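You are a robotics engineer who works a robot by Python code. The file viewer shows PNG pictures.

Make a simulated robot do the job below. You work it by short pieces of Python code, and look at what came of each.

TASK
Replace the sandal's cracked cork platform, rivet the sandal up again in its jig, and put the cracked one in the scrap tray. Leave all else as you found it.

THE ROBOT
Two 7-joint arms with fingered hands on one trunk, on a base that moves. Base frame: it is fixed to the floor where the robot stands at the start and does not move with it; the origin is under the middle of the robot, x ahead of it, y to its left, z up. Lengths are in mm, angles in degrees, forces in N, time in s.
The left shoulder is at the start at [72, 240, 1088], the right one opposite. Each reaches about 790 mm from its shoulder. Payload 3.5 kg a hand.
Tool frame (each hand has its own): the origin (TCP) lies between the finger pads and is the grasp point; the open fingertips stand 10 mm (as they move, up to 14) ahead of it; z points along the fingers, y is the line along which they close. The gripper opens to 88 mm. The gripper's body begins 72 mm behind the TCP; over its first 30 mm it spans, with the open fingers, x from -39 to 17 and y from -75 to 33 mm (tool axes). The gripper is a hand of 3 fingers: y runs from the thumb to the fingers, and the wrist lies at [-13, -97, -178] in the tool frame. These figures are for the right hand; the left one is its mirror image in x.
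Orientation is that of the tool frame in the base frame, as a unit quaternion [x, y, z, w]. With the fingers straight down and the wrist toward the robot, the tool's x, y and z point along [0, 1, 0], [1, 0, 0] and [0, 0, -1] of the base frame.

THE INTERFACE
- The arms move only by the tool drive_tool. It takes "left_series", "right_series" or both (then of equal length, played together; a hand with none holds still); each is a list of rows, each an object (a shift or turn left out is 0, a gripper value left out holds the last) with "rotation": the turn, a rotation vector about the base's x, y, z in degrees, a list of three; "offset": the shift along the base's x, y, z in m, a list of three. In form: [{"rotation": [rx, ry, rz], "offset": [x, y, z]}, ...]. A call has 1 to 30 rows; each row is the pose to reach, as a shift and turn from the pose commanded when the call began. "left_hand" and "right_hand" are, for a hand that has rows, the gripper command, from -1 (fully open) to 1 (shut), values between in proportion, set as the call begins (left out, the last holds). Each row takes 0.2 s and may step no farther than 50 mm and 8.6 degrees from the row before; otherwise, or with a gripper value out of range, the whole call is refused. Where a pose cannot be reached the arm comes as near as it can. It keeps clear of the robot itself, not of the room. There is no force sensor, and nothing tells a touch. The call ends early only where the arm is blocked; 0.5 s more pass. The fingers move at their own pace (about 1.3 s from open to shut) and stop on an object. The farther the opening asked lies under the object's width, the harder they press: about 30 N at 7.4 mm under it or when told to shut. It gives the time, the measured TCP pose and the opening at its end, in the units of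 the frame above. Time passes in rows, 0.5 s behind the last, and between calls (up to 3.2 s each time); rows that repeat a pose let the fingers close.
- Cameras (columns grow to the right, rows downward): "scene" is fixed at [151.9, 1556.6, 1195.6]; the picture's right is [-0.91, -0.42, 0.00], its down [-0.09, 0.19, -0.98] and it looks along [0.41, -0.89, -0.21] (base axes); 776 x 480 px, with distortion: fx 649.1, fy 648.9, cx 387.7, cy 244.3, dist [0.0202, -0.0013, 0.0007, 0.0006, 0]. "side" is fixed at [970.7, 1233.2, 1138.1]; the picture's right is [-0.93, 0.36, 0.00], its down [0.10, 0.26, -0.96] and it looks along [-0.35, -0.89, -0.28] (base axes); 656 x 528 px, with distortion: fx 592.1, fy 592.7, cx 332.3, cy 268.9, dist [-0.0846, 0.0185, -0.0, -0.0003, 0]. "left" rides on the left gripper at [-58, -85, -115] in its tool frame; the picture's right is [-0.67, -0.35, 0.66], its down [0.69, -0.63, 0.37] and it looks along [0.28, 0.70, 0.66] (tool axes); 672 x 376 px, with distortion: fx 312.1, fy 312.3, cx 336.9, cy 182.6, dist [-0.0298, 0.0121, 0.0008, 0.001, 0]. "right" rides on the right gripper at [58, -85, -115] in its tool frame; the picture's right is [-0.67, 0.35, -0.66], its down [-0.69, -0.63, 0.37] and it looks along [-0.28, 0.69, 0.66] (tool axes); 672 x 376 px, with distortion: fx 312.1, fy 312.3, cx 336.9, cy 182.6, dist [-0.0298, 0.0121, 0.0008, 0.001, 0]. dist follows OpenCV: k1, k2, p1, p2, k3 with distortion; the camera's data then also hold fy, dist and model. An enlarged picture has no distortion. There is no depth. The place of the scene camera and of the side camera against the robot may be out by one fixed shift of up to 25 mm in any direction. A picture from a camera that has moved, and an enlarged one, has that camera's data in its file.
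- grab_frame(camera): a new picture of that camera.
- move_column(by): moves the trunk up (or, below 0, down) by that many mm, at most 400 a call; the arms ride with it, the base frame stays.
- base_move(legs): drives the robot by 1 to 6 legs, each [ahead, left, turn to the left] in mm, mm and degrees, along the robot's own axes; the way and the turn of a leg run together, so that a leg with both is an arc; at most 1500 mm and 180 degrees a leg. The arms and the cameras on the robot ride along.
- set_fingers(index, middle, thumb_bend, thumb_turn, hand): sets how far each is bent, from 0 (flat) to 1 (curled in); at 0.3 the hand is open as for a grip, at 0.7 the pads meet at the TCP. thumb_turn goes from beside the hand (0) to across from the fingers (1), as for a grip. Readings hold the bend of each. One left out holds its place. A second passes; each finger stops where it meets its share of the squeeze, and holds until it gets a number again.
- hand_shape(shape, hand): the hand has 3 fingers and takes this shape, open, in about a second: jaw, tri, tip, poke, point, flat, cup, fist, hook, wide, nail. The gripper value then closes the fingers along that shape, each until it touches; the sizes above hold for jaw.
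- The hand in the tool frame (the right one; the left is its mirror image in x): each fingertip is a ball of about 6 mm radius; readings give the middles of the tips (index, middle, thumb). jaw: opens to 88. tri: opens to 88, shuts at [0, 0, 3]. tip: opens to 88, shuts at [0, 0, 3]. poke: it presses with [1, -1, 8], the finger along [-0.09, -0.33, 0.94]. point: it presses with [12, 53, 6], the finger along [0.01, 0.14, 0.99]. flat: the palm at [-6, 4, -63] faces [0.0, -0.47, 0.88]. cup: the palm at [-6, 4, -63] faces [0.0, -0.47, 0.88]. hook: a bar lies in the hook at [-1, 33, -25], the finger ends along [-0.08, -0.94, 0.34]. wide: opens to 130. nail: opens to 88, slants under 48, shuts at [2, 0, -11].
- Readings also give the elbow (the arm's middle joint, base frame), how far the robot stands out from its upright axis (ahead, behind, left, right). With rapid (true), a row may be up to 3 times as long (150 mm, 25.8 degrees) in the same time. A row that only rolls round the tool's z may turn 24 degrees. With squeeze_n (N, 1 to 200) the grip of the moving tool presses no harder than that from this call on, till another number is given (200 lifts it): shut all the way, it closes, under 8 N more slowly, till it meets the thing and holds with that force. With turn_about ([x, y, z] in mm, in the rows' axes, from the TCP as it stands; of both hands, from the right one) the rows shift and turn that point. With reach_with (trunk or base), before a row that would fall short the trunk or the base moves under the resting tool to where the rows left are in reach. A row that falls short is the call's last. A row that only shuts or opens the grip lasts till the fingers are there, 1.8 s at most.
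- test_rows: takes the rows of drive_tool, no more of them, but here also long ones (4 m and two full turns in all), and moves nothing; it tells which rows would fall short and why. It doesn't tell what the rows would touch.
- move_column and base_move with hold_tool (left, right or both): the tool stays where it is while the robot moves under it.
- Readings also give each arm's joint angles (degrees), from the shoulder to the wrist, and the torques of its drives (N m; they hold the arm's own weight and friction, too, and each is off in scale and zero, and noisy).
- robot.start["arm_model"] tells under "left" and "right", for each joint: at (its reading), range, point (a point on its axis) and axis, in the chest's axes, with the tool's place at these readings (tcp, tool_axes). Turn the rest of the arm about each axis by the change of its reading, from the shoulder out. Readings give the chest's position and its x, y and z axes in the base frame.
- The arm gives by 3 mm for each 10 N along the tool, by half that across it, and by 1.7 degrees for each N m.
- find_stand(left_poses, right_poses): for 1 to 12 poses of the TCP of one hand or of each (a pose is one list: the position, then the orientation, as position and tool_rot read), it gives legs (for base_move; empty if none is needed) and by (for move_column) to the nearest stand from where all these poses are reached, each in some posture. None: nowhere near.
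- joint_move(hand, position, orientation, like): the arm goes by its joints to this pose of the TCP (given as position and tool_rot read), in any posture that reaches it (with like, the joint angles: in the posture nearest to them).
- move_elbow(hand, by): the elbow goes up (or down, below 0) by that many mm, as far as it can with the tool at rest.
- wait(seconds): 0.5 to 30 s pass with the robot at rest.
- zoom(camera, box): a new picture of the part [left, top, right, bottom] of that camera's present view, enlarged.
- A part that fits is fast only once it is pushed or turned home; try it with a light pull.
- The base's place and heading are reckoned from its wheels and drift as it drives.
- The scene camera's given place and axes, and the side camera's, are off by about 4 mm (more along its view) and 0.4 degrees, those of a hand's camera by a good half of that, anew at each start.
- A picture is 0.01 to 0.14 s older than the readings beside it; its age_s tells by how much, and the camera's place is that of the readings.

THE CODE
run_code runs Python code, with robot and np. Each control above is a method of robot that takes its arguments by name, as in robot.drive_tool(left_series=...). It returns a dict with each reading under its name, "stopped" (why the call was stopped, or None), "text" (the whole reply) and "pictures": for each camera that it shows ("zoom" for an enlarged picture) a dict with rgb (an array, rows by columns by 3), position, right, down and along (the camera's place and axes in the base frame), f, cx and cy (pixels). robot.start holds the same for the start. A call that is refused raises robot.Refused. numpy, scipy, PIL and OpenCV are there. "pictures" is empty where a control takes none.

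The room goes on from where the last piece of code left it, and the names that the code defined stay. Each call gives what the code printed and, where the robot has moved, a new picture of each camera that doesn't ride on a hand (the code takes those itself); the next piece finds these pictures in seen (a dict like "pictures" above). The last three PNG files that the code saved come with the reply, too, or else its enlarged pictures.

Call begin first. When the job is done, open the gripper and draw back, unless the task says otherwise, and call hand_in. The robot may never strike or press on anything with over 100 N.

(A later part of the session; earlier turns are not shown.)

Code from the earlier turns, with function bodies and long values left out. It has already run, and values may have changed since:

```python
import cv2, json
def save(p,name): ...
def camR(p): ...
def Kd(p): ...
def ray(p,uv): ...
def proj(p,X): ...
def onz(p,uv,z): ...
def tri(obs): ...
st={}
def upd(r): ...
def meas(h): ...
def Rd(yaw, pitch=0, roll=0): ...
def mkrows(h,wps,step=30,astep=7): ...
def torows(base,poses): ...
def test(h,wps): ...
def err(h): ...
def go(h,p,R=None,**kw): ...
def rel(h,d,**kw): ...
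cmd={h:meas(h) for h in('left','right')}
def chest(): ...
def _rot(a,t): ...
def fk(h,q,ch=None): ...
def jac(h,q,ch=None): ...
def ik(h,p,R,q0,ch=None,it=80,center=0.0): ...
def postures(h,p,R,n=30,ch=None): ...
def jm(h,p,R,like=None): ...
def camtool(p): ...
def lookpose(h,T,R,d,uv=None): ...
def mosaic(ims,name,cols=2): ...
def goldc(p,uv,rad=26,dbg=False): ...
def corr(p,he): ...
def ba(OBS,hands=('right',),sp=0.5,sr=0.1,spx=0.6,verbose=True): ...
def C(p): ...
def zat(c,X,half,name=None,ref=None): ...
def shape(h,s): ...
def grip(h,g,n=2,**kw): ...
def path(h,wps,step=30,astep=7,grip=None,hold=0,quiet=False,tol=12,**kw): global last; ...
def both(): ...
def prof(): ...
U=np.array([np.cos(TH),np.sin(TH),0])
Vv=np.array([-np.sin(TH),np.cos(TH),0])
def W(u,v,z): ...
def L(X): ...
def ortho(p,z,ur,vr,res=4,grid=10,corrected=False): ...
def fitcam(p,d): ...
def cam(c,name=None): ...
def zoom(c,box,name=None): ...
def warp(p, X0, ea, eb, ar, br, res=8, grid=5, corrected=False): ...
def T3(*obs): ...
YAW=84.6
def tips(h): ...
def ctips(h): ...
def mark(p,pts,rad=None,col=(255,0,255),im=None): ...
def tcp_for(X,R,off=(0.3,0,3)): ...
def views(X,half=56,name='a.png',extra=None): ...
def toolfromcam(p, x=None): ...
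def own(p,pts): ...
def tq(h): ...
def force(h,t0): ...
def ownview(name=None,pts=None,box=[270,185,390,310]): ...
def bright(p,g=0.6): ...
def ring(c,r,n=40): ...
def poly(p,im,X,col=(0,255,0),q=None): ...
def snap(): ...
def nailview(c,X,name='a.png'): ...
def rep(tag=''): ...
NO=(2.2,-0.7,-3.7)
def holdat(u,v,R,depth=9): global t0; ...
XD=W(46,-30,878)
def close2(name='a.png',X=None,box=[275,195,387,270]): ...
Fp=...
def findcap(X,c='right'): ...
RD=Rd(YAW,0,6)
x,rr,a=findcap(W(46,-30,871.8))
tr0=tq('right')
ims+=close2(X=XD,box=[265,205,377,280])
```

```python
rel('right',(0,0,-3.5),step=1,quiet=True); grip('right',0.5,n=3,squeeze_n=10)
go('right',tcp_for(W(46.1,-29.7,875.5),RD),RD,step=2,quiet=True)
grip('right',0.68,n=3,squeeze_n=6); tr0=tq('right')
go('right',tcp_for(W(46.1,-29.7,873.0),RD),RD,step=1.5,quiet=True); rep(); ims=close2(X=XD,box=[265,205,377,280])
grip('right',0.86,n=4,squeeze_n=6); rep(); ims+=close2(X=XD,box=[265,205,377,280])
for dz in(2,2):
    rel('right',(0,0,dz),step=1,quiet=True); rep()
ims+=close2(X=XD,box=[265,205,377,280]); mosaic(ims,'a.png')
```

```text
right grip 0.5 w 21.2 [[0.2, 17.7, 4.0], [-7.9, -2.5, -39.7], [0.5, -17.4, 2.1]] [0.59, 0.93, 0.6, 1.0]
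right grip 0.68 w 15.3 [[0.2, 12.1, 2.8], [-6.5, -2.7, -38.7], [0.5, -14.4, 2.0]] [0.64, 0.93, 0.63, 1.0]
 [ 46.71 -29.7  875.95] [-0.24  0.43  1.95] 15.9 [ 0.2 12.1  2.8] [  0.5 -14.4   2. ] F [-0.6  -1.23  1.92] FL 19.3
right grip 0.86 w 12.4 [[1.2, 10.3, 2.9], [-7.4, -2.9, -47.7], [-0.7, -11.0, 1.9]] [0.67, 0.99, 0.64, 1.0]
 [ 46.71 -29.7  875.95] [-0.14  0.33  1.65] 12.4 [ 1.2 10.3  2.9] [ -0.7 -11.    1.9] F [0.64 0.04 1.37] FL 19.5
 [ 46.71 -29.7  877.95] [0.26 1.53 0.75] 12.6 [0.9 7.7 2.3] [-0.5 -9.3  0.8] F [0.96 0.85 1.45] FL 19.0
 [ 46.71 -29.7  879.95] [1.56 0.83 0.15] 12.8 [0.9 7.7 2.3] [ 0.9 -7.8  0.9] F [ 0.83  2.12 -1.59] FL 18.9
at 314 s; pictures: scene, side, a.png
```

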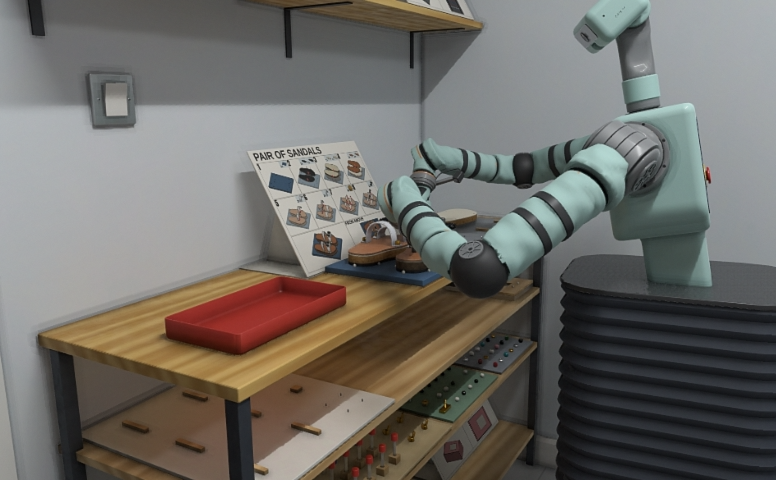

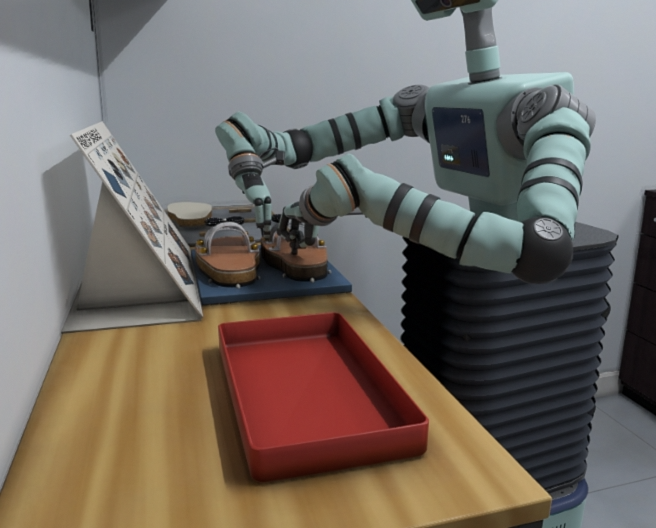

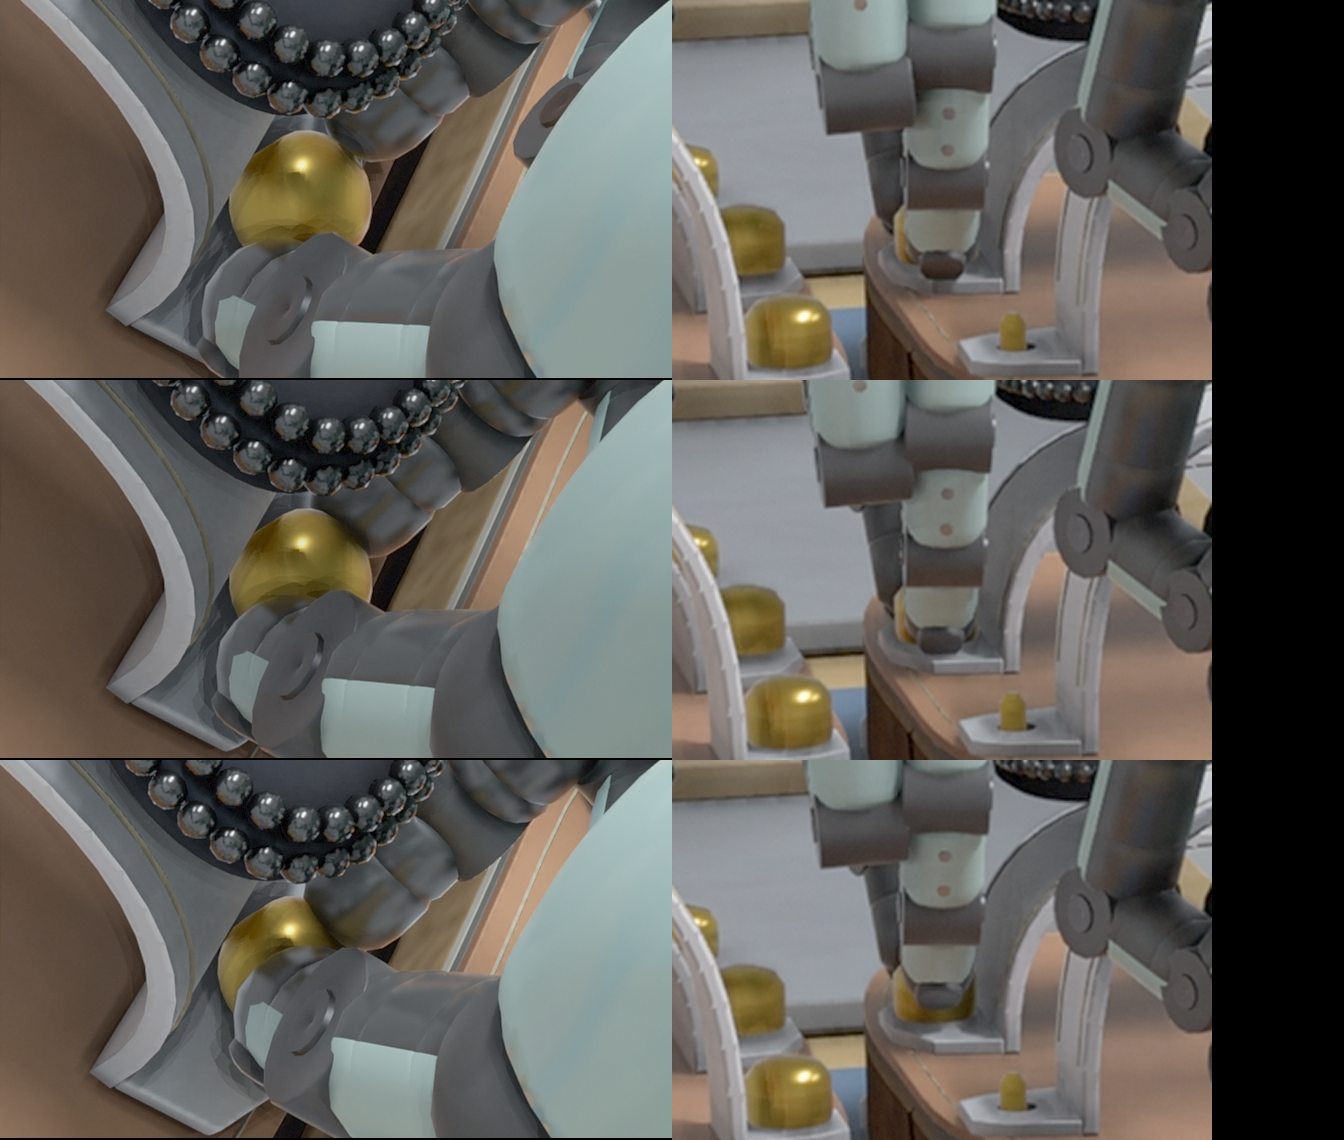

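```python
grip('right',0.55,n=2,squeeze_n=10)
path('right',[(cmd['right'][0]+[0,0,20],None),(cmd['right'][0]+6*U+[0,0,75],None)],step=12,quiet=True)
shape('right','nail'); grip('right',0.6,n=4,squeeze_n=20)
RD=Rd(YAW,0,5); NO=(2.2,-0.5,-3.7)
path('right',[(tcp_for(W(48,-30,915),RD,NO),RD),(tcp_for(W(46.0,-30,885),RD,NO),RD)],step=12,quiet=True)
go('right',tcp_for(W(46.0,-30,870),RD,NO),RD,step=5,quiet=True); tr0=tq('right')
go('right',tcp_for(W(46.0,-30,865.8),RD,NO),RD,step=2,quiet=True); rep(); ims=close2(X=XD)
grip('right',0.9,n=5,squeeze_n=6); rep(); ims+=close2(X=XD)
for dz in(2,2):
    rel('right',(0,0,dz),step=1,quiet=True); rep()
ims+=close2(X=XD); mosaic(ims,'a.png')
```

```text
right grip 0.55 w 18.8 [[-0.5, 15.4, 1.7], [-7.3, -5.0, -42.7], [-0.1, -16.4, 2.0]] [0.61, 0.95, 0.62, 1.0]
nail [[-0.8, 49.6, 2.1], [-7.1, -3.3, -40.1], [-0.8, -48.8, 0.7]] 82.7 [0.31, 0.93, 0.34, 0.98]
right grip 0.6 w 17.9 [[2.1, 15.0, -11.2], [-7.6, -2.9, -40.0], [2.1, -14.9, -11.1]] [0.71, 0.93, 0.5, 1.0]
 [ 47.87 -29.5  861.92] [-0.51  0.14  0.08] 17.9 [  2.1  15.  -11.2] [  2.5 -14.7 -11.8] F [ 0.9   1.28 -0.27] FL 20.0
right grip 0.9 w 8.9 [[2.8, 8.6, -10.8], [-6.9, -2.8, -46.5], [1.4, -11.0, -12.1]] [0.74, 0.98, 0.5, 1.0]
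 [ 47.87 -29.5  861.92] [-0.61  0.34 -0.22] 8.9 [  2.8   8.6 -10.8] [  1.4 -11.  -12.1] F [ 1.06  1.93 -0.43] FL 19.6
 [ 47.87 -29.5  863.92] [-0.41  0.44 -1.42] 7.9 [  3.1   9.2 -10.3] [  1.4 -11.  -12.1] F [ 1.5   1.85 -2.44] FL 18.7
 [ 47.87 -29.5  865.92] [ 0.39  0.44 -1.02] 7.7 [ 1.5  8.9 -9.4] [  1.4 -11.  -12.1] F [-0.32 -0.86 -2.31] FL 19.0
at 327 s; pictures: scene, side, a.png
```

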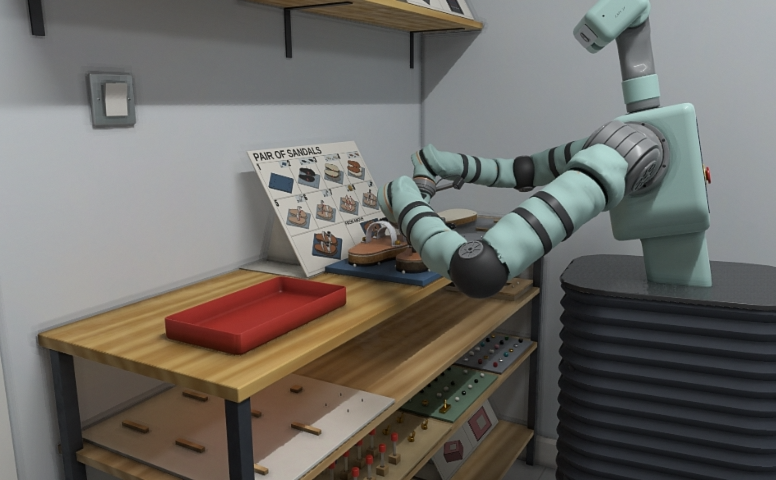

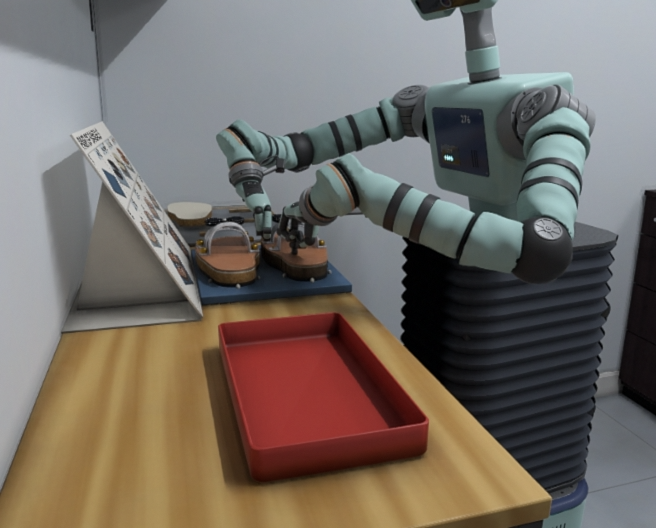

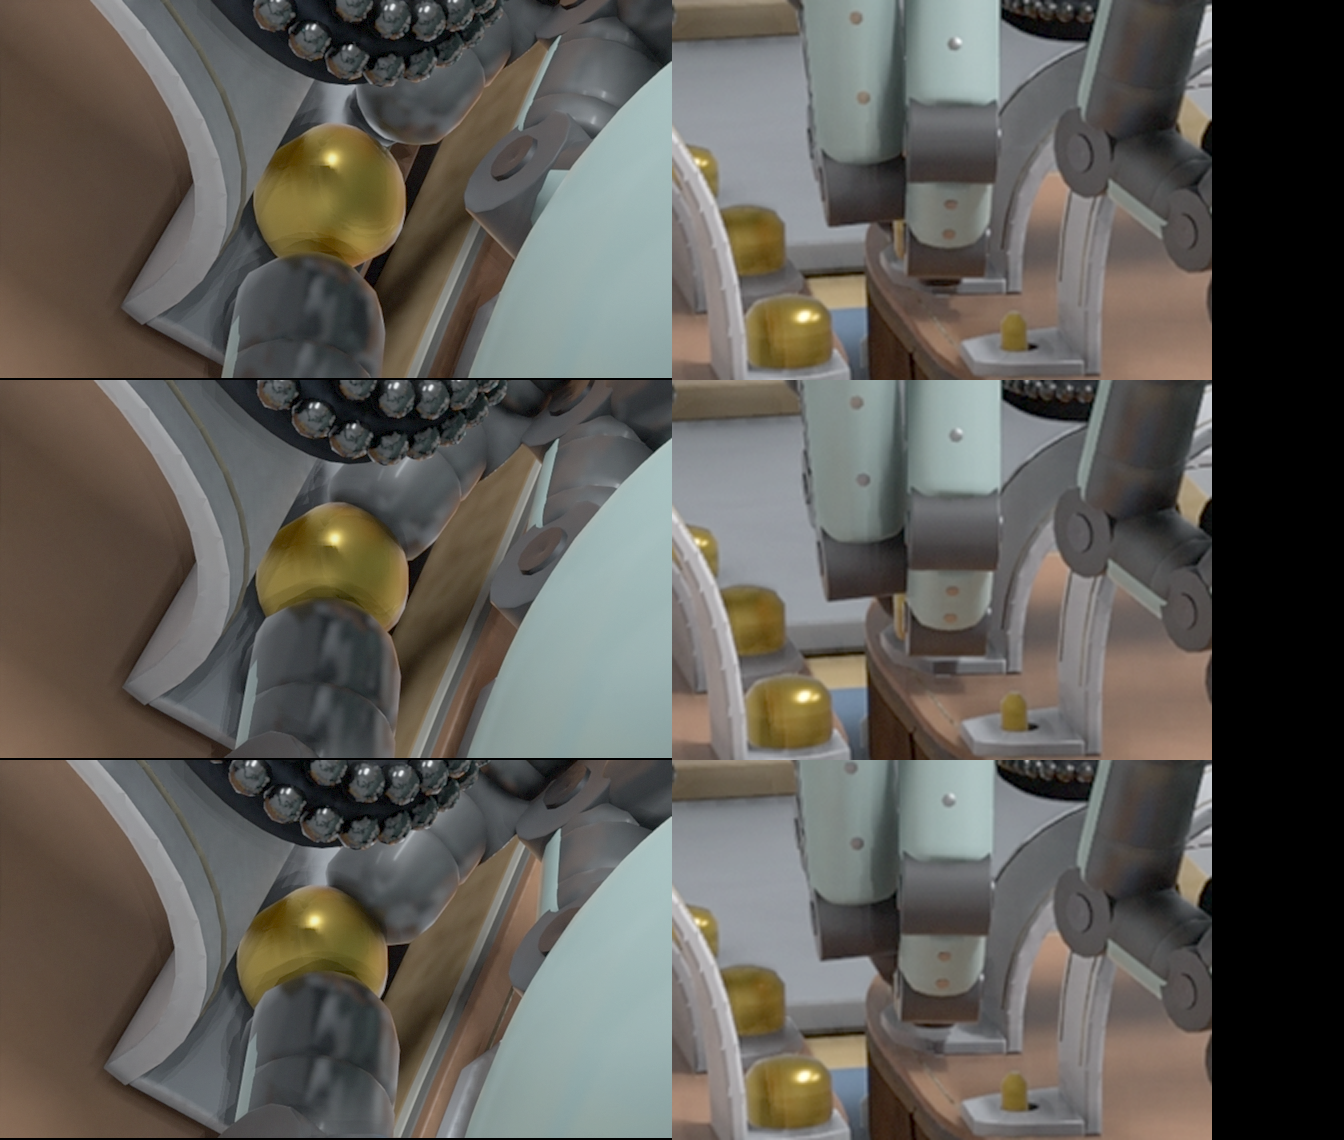

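```python
def release(c,R,NO,X,steps=(4.5,1.3,1.3,1.3),z0=865,g=0.97):
    global tr0
    grip('right',0.6,n=3,squeeze_n=30)
    go('right',tcp_for(W(*c,z0+4),R,NO),R,step=4,quiet=True); tr0=tq('right')
    go('right',tcp_for(W(*c,z0),R,NO),R,step=2,quiet=True); rep()
    grip('right',g,n=3,squeeze_n=30); rep(); ims=[]
    Fp=0
    for dz in steps:
        rel('right',(0,0,dz),quiet=True); rep(); ims+=close2(X=X)
        ft=np.array(st['right_fingertips']); F=force('right',tr0)[2]
        if ft[0,1]-ft[2,1]<18 or F>Fp+2.5: break
        Fp=min(F,Fp)
    grip('right',0.62,n=4,squeeze_n=30); rep(); ims+=close2(X=X)
    mosaic(ims,'a.png')
release((46.6,-29.8),RD,(2.2,-0.7,-3.7),XD)
```

```text
right grip 0.6 w 17.3 [[2.2, 14.6, -9.4], [-6.6, -3.4, -39.7], [2.1, -15.4, -10.9]] [0.71, 0.93, 0.5, 1.0]
 [ 48.47 -29.1  861.12] [-0.24  0.7   0.38] 17.8 [  2.4  13.5 -10.5] [  2.1 -15.4 -10.9] F [-0.78 -0.63  3.17] FL 20.8
right grip 0.97 w 5.4 [[2.5, 5.2, -13.5], [-7.3, -3.0, -42.8], [2.1, -7.4, -13.8]] [0.76, 0.95, 0.5, 1.0]
 [ 48.47 -29.1  861.12] [ 0.56  2.1  -0.22] 5.4 [  2.5   5.2 -13.5] [  2.1  -7.4 -13.8] F [ 2.04  0.67 -1.98] FL 17.9
 [ 48.47 -29.1  865.62] [ 1.06  1.6  -4.12] 0.2 [  2.5   3.6 -11.4] [ -0.5  -7.  -12.4] F [ 3.59  0.45 -6.61] FL 18.4
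right grip 0.62 w 18.0 [[2.0, 14.9, -9.5], [-7.6, -3.8, -40.0], [1.7, -15.6, -11.4]] [0.72, 0.93, 0.5, 1.0]
 [ 48.47 -29.1  865.62] [ 1.06 -0.2   0.88] 18.0 [ 2.  14.9 -9.5] [  1.7 -15.6 -11.4] F [-0.42  0.7  -0.31] FL 17.6
at 334 s; pictures: scene, side, a.png
```

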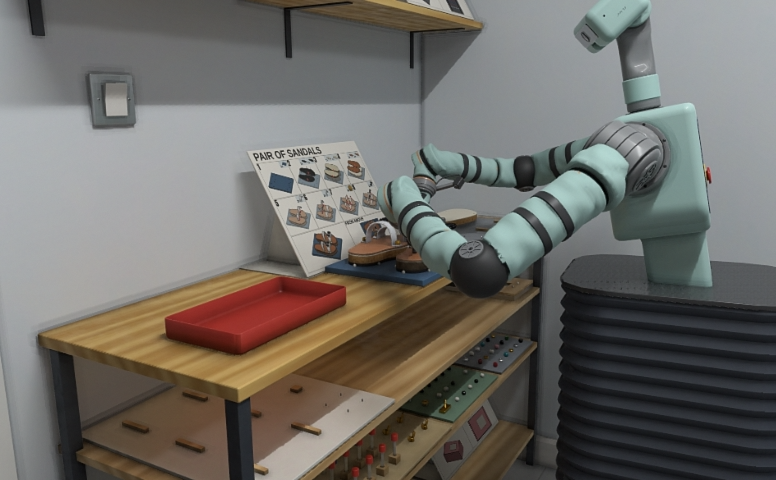

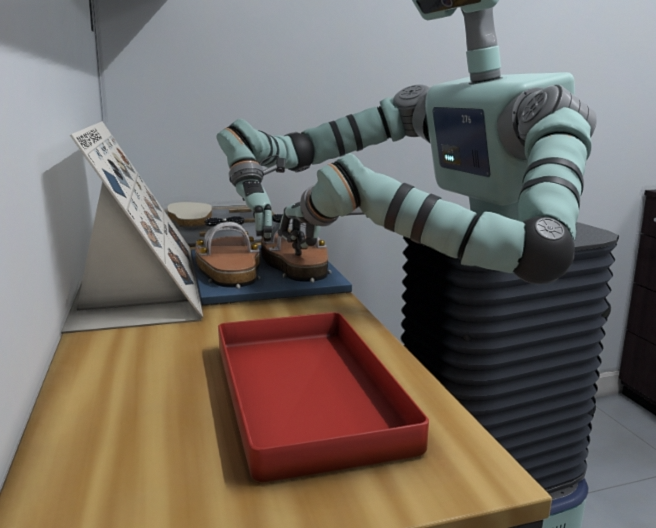

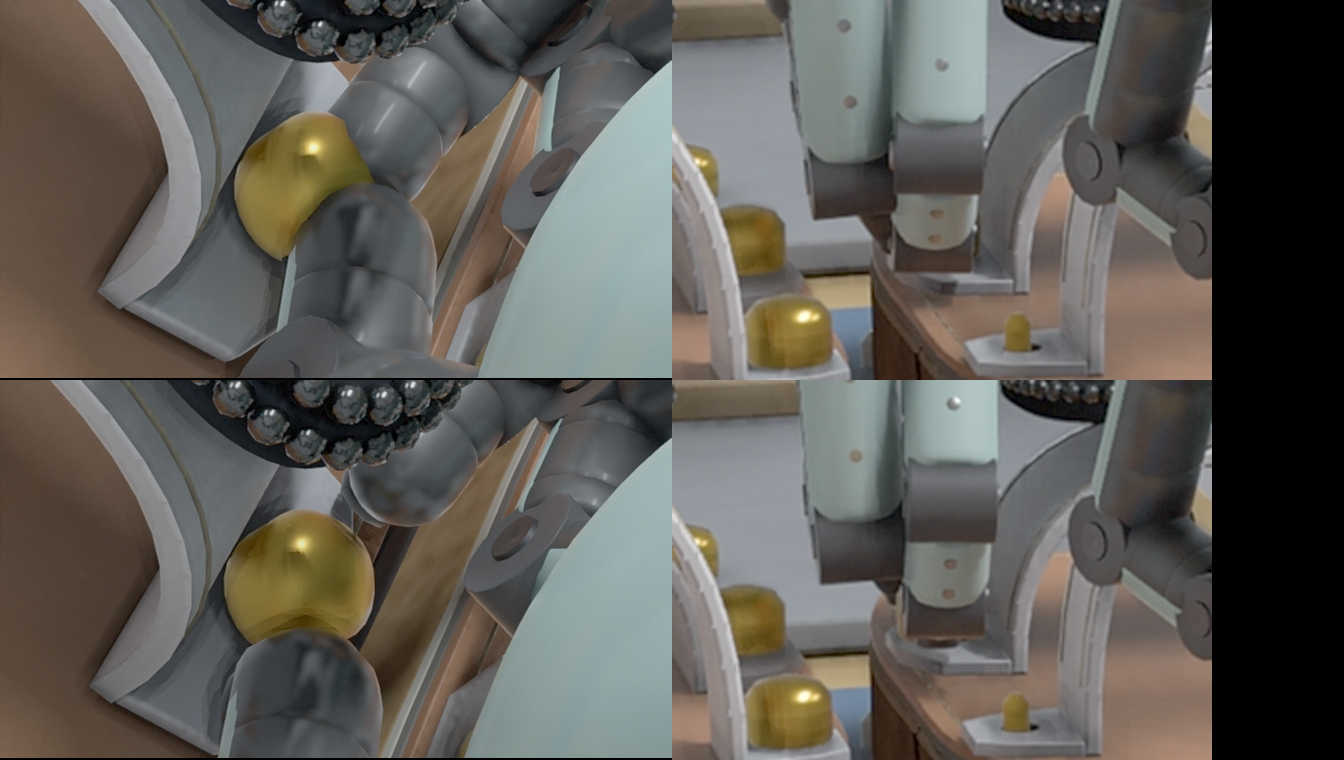

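```python
path('right',[(cmd['right'][0]+[0,0,25],None),(cmd['right'][0]+6*U+[0,0,85],None)],step=12,quiet=True)
shape('right','tip'); grip('right',-0.2,n=3,squeeze_n=20)
RS=Rd(YAW,0,30); ax=RS[:,2]
XS=W(27.5,-30,886)
go('right',tcp_for(XS-60*ax,RS),RS,quiet=True)
go('right',tcp_for(XS-22*ax,RS),RS,step=10,quiet=True); tr0=tq('right'); rep()
a=zoom('right',[200,150,440,340]); s=zat('side',W(30,-30,890),55)
mosaic([mark(a,[XS+17*Vv,XS-17*Vv],im=bright(a)),mark(s,[XS+17*Vv],im=bright(s))],'a.png')
```

```text
tip [[0.1, 48.1, 1.5], [-7.6, -3.8, -40.0], [1.0, -48.1, 3.2]] 77.2 [0.32, 0.93, 0.34, 0.98]
right grip -0.2 w 52.3 [[0.2, 31.6, 2.8], [-6.8, -2.9, -38.9], [-0.7, -32.7, 2.4]] [0.46, 0.93, 0.46, 1.0]
 [ 40.26 -30.   907.5 ] [-0.08  0.13 -0.5 ] 52.1 [ 0.2 31.6  2.8] [ -0.7 -32.7   2.4] F [-0. -0. -0.] FL 17.6
at 341 s; pictures: scene, side, a.png
```

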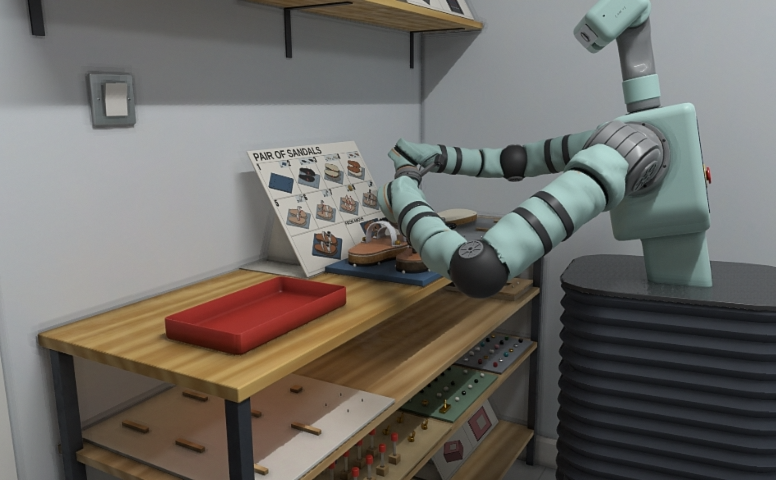

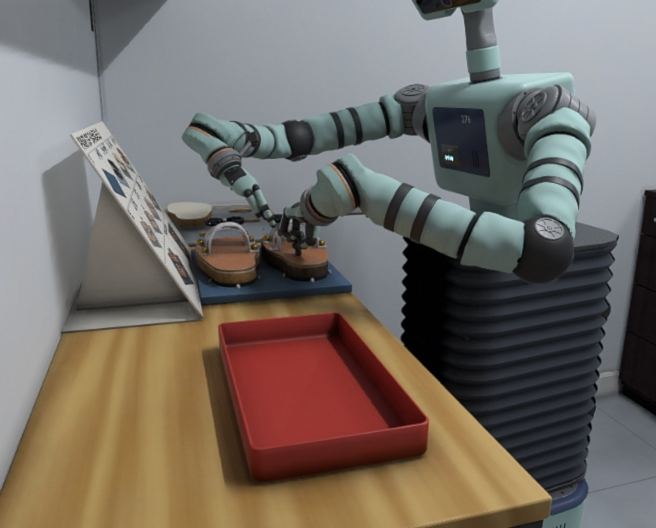

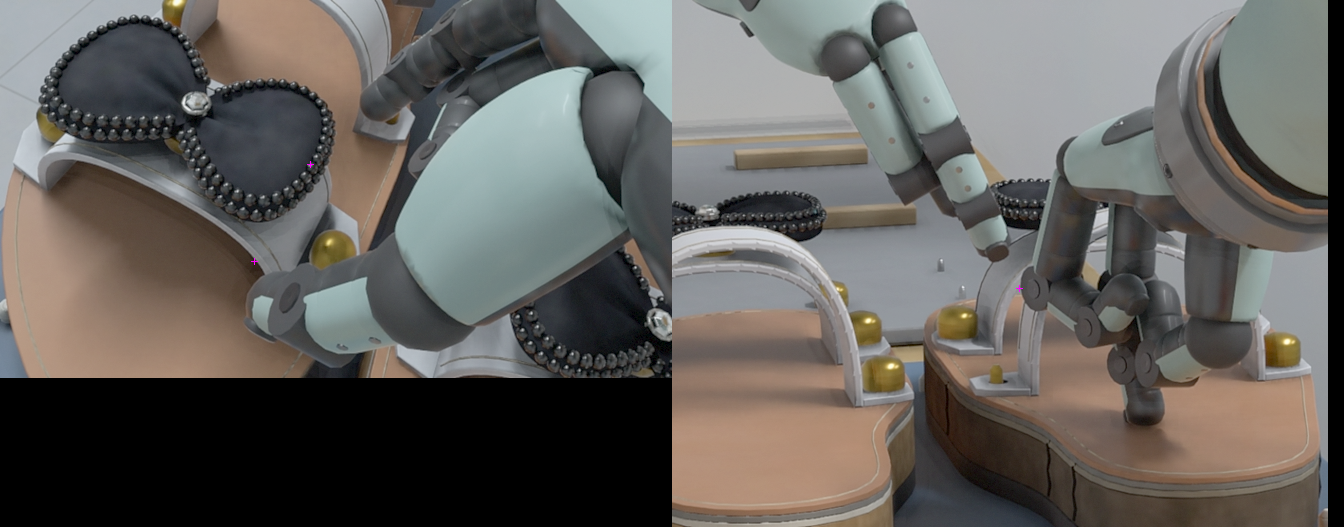

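```python
grip('right',-0.05,n=3,squeeze_n=20); tr0=tq('right')
for d in (12,5,0):
    go('right',tcp_for(XS-d*ax,RS),RS,step=4,quiet=True); rep()
grip('right',0.45,n=4,squeeze_n=15); rep()
def sv(name='a.png',X=None):
    a=zoom('right',[230,160,410,330]); s=zat('side',W(35,-30,885) if X is None else X,55)
    o=[bright(a),cv2.resize(bright(s)[140:390,180:480],None,fx=1.5,fy=1.5,interpolation=cv2.INTER_CUBIC)]; mosaic(o,name); return o
ims=sv()
```

```text
right grip -0.05 w 45.7 [[0.2, 29.6, 3.1], [-6.8, -2.9, -38.9], [0.0, -28.5, 1.9]] [0.49, 0.93, 0.49, 1.0]
 [ 35.26 -30.   898.84] [0.89 0.65 0.96] 45.9 [ 0.2 29.6  3.1] [ -0.1 -30.3   2.6] F [ 0.59  0.99 -0.2 ] FL 17.4
 [ 31.76 -30.   892.78] [-0.72  1.03 -0.18] 45.9 [ 0.2 29.6  3.1] [ -0.1 -30.3   2.6] F [ 0.97  1.08 -0.18] FL 17.6
 [ 29.26 -30.   888.45] [ 0.47 -0.31 -0.35] 45.9 [ 0.2 29.6  3.1] [ -0.1 -30.3   2.6] F [ 1.04  1.03 -0.12] FL 18.0
right grip 0.45 w 28.8 [[0.5, 18.4, 3.2], [-8.1, -2.4, -45.9], [-0.1, -20.1, 2.9]] [0.59, 0.98, 0.57, 1.0]
 [ 29.26 -30.   888.45] [-0.43  0.19 -2.55] 28.8 [ 0.5 18.4  3.2] [ -0.1 -20.1   2.9] F [-2.5  -0.33 -4.23] FL 16.5
at 346 s; pictures: scene, side, a.png
```

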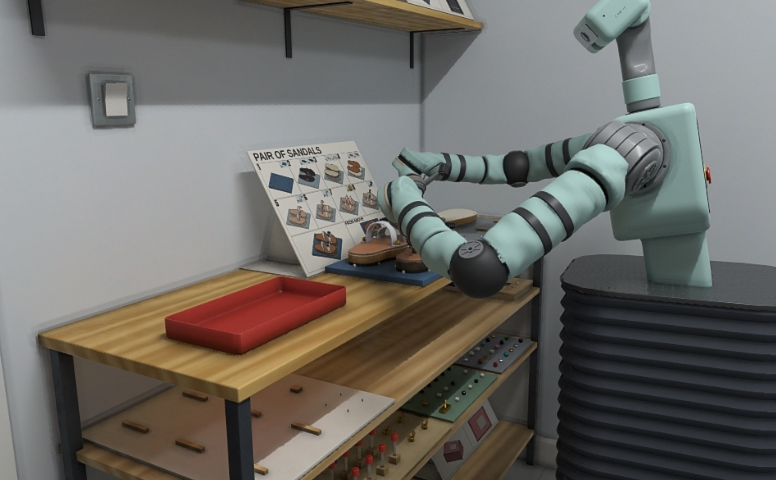

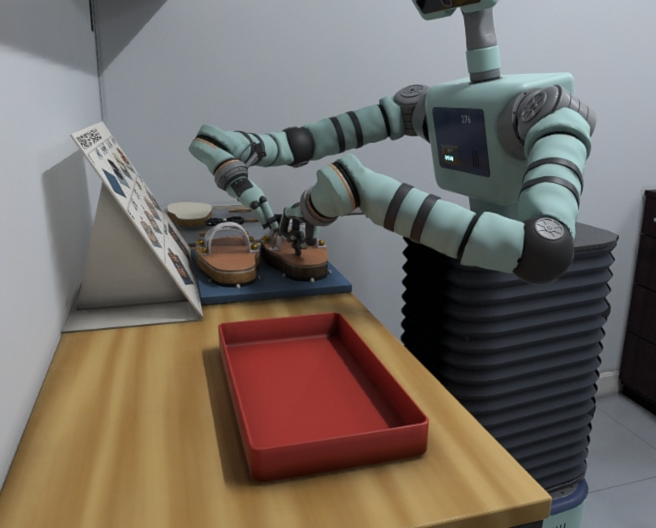

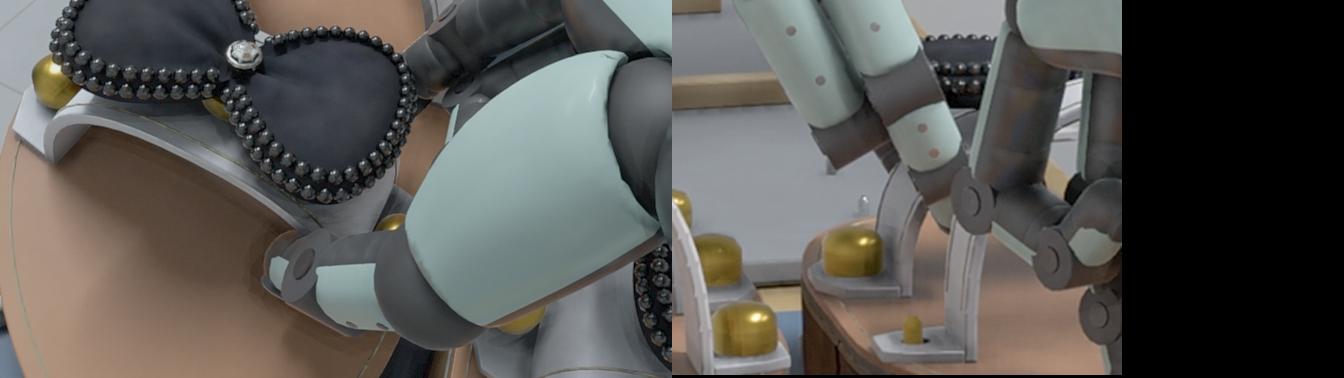

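```python
ims=[]; Fp=0
for i in range(7):
    rel('right',(0,0,1.0),quiet=True); rep()
    F=force('right',tr0)[2]
    if F>Fp+2.5: break
    Fp=min(F,Fp)
    if i in (2,5): ims+=sv()
ims+=sv(); mosaic(ims,'a.png')
```

```text
[ 29.26 -30.   889.45] [ 0.07  0.09 -3.05] 28.6 [ 0.5 18.4  3.2] [ -0.1 -20.1   2.9] F [-3.42 -1.23 -5.09] FL 17.5
 [ 29.26 -30.   890.45] [-0.63 -0.61 -3.15] 28.5 [ 0.5 18.4  3.2] [ -0.1 -20.1   2.9] F [-1.82  1.68 -7.74] FL 17.4
 [ 29.26 -30.   891.45] [ 0.67  0.09 -4.15] 28.5 [ 1.6 19.2  2.7] [ -0.1 -20.1   2.9] F [-1.55  0.61 -8.15] FL 17.5
 [ 29.26 -30.   892.45] [-0.13  0.29 -3.05] 28.1 [ 1.6 19.2  2.7] [ -0.1 -20.1   2.9] F [ -0.86   1.71 -10.35] FL 18.4
 [ 29.26 -30.   893.45] [-0.63  1.79 -5.05] 27.5 [ 1.6 19.2  2.7] [ -0.1 -20.1   2.9] F [ -2.09  -1.55 -10.02] FL 19.2
 [ 29.26 -30.   894.45] [-0.43  0.79 -4.85] 27.8 [ 1.6 19.2  2.7] [ -0.1 -20.1   2.9] F [ -1.66   1.39 -12.13] FL 18.8
 [ 29.26 -30.   895.45] [ 0.87  0.99 -4.95] 27.8 [ 1.6 19.2  2.7] [ -0.1 -20.1   2.9] F [ -1.52   1.39 -11.19] FL 21.1
at 350 s; pictures: scene, side, a.png
```

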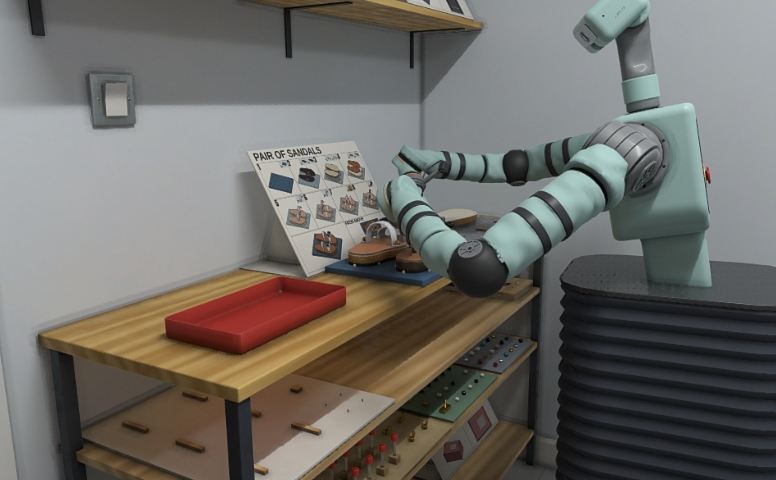

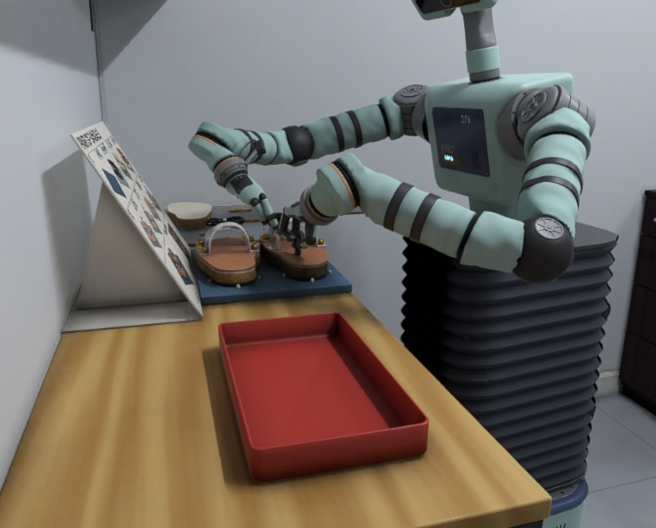

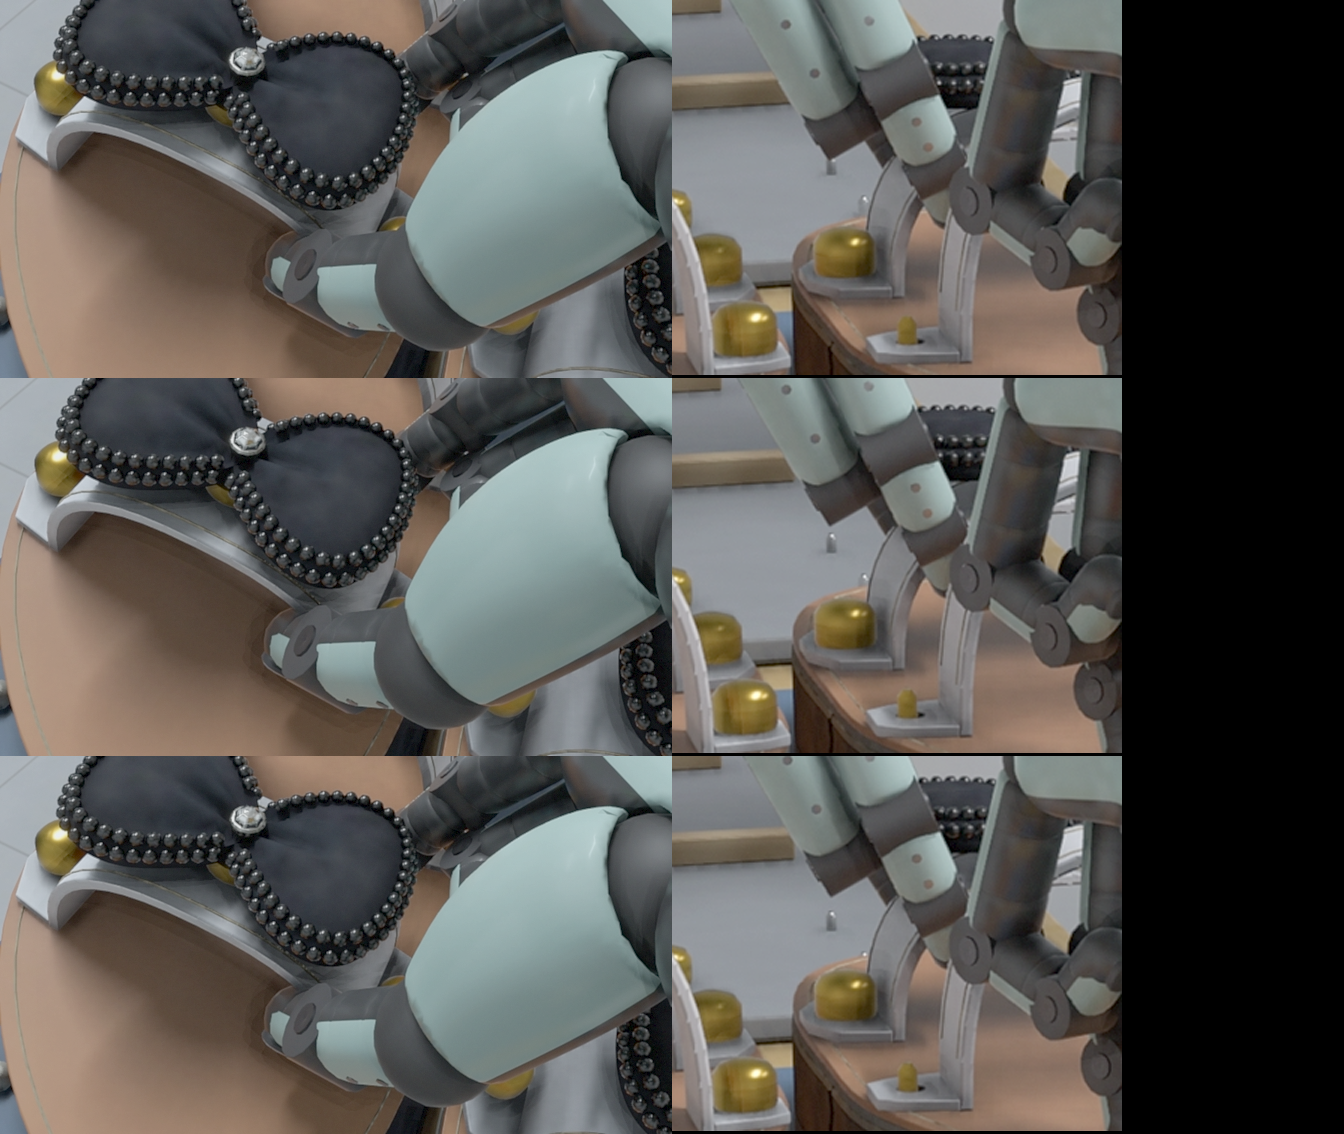

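```python
ims=[]; Fp=-10
for i in range(4):
    rel('left',(0,0,-2.0),quiet=True); rep(str(st['left_fingertips'][0]))
    F=force('right',tr0)[2]
    if F>Fp+3.5: break
    Fp=min(F,Fp)
    if i in (1,): ims+=sv()
ims+=sv(); mosaic(ims,'a.png')
```

```text
[-3.6, -7.1, -1.7] [ 29.26 -30.   895.45] [-3.83  1.49 -1.35] 24.9 [ 2.  11.   0.7] [  4.1 -12.7   0.3] F [-7.8   0.12 -3.4 ] FL 22.0
at 351 s; pictures: scene, side, a.png
```

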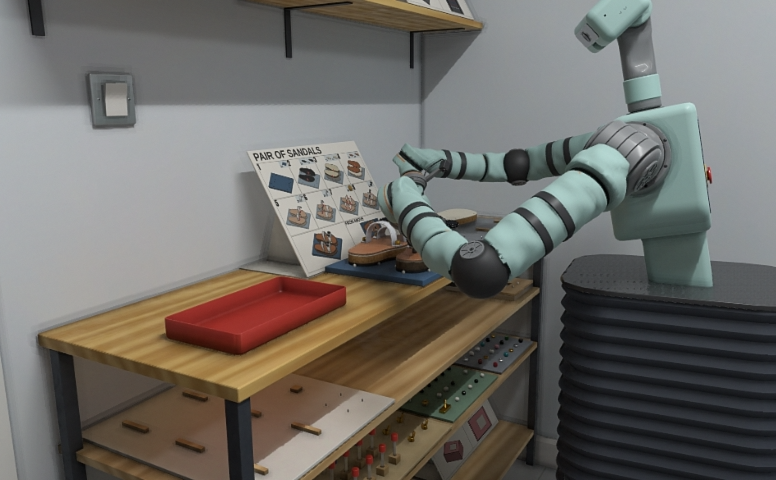

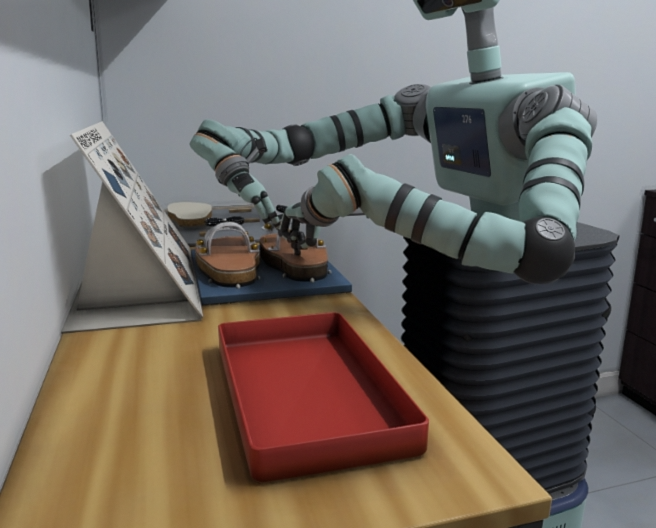

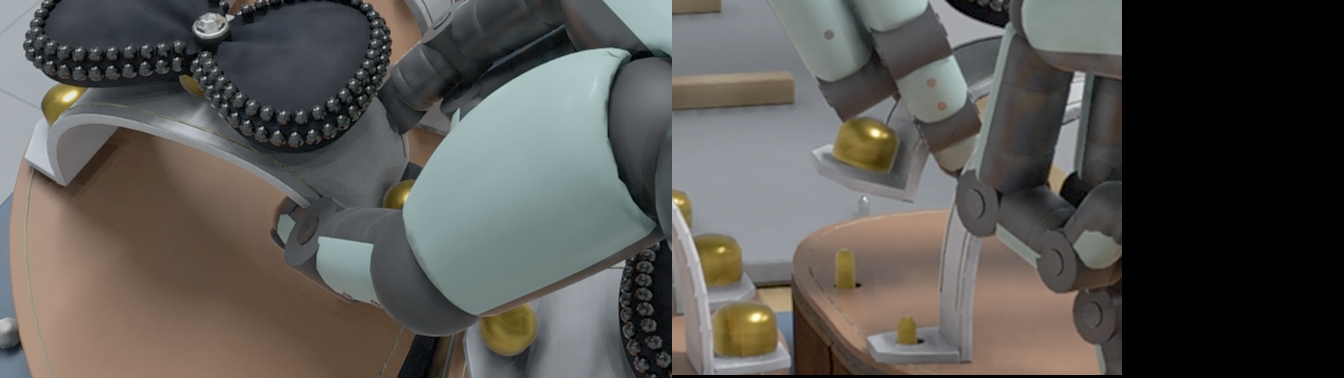

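```python
l=zat('left',W(-46,-30,875),56); l2=zat('left',W(0,-30,890),110); s=zat('side',W(0,-30,885),55); a=cam('right')
mosaic([bright(l),bright(l2),bright(s),bright(a)],'a.png')
```

```text
at 351 s; pictures: a.png
```

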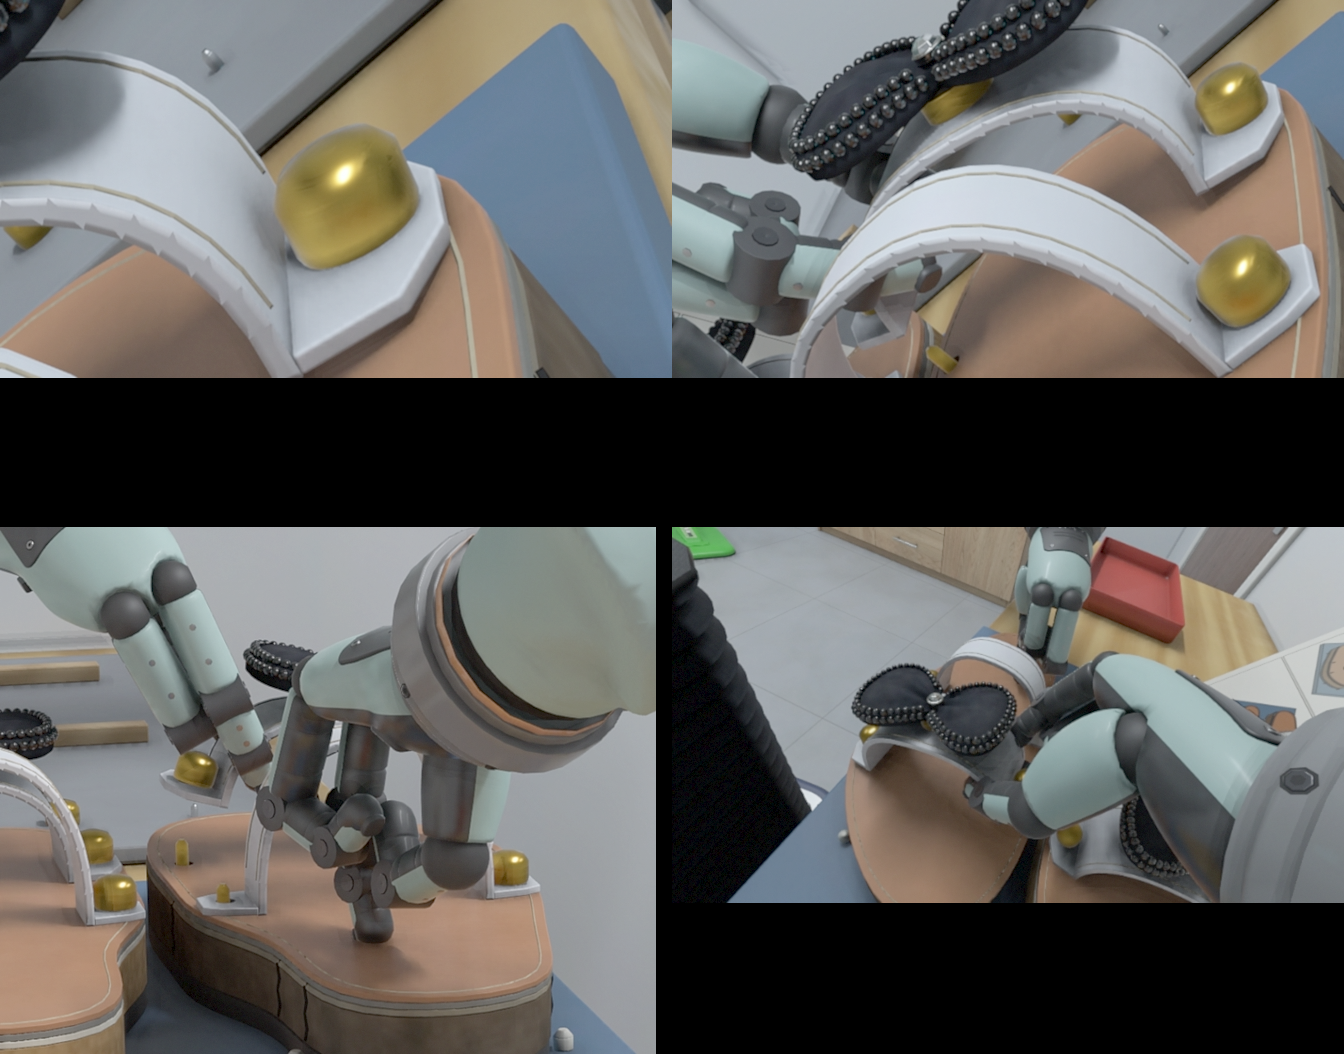

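```python
def sv2():
    s=zat('side',W(40,-30,880),55); l=zat('left',W(-40,-30,875),70)
    return [cv2.resize(bright(s)[140:390,180:480],None,fx=1.5,fy=1.5,interpolation=cv2.INTER_CUBIC),bright(l)]
ims=[]
rel('right',-1.5*U+[0,0,-5],step=1.5,quiet=True); rep(); ims+=sv2()
rel('right',1.5*U+[0,0,-5],step=1.5,quiet=True); rep(); ims+=sv2()
mosaic(ims,'a.png')
```

```text
[ 27.76 -30.   890.45] [-0.44 -0.45  0.15] 25.0 [ 0.7 17.4  2.9] [  1.  -17.9   1.7] F [ 0.71  0.86 -0.17] FL 22.8
 [ 29.26 -30.   885.45] [-0.43  0.89  0.35] 21.8 [-0.1 15.7  2.6] [  1.  -17.9   1.7] F [ 0.39  0.86 -0.37] FL 23.9
at 353 s; pictures: scene, side, a.png
```

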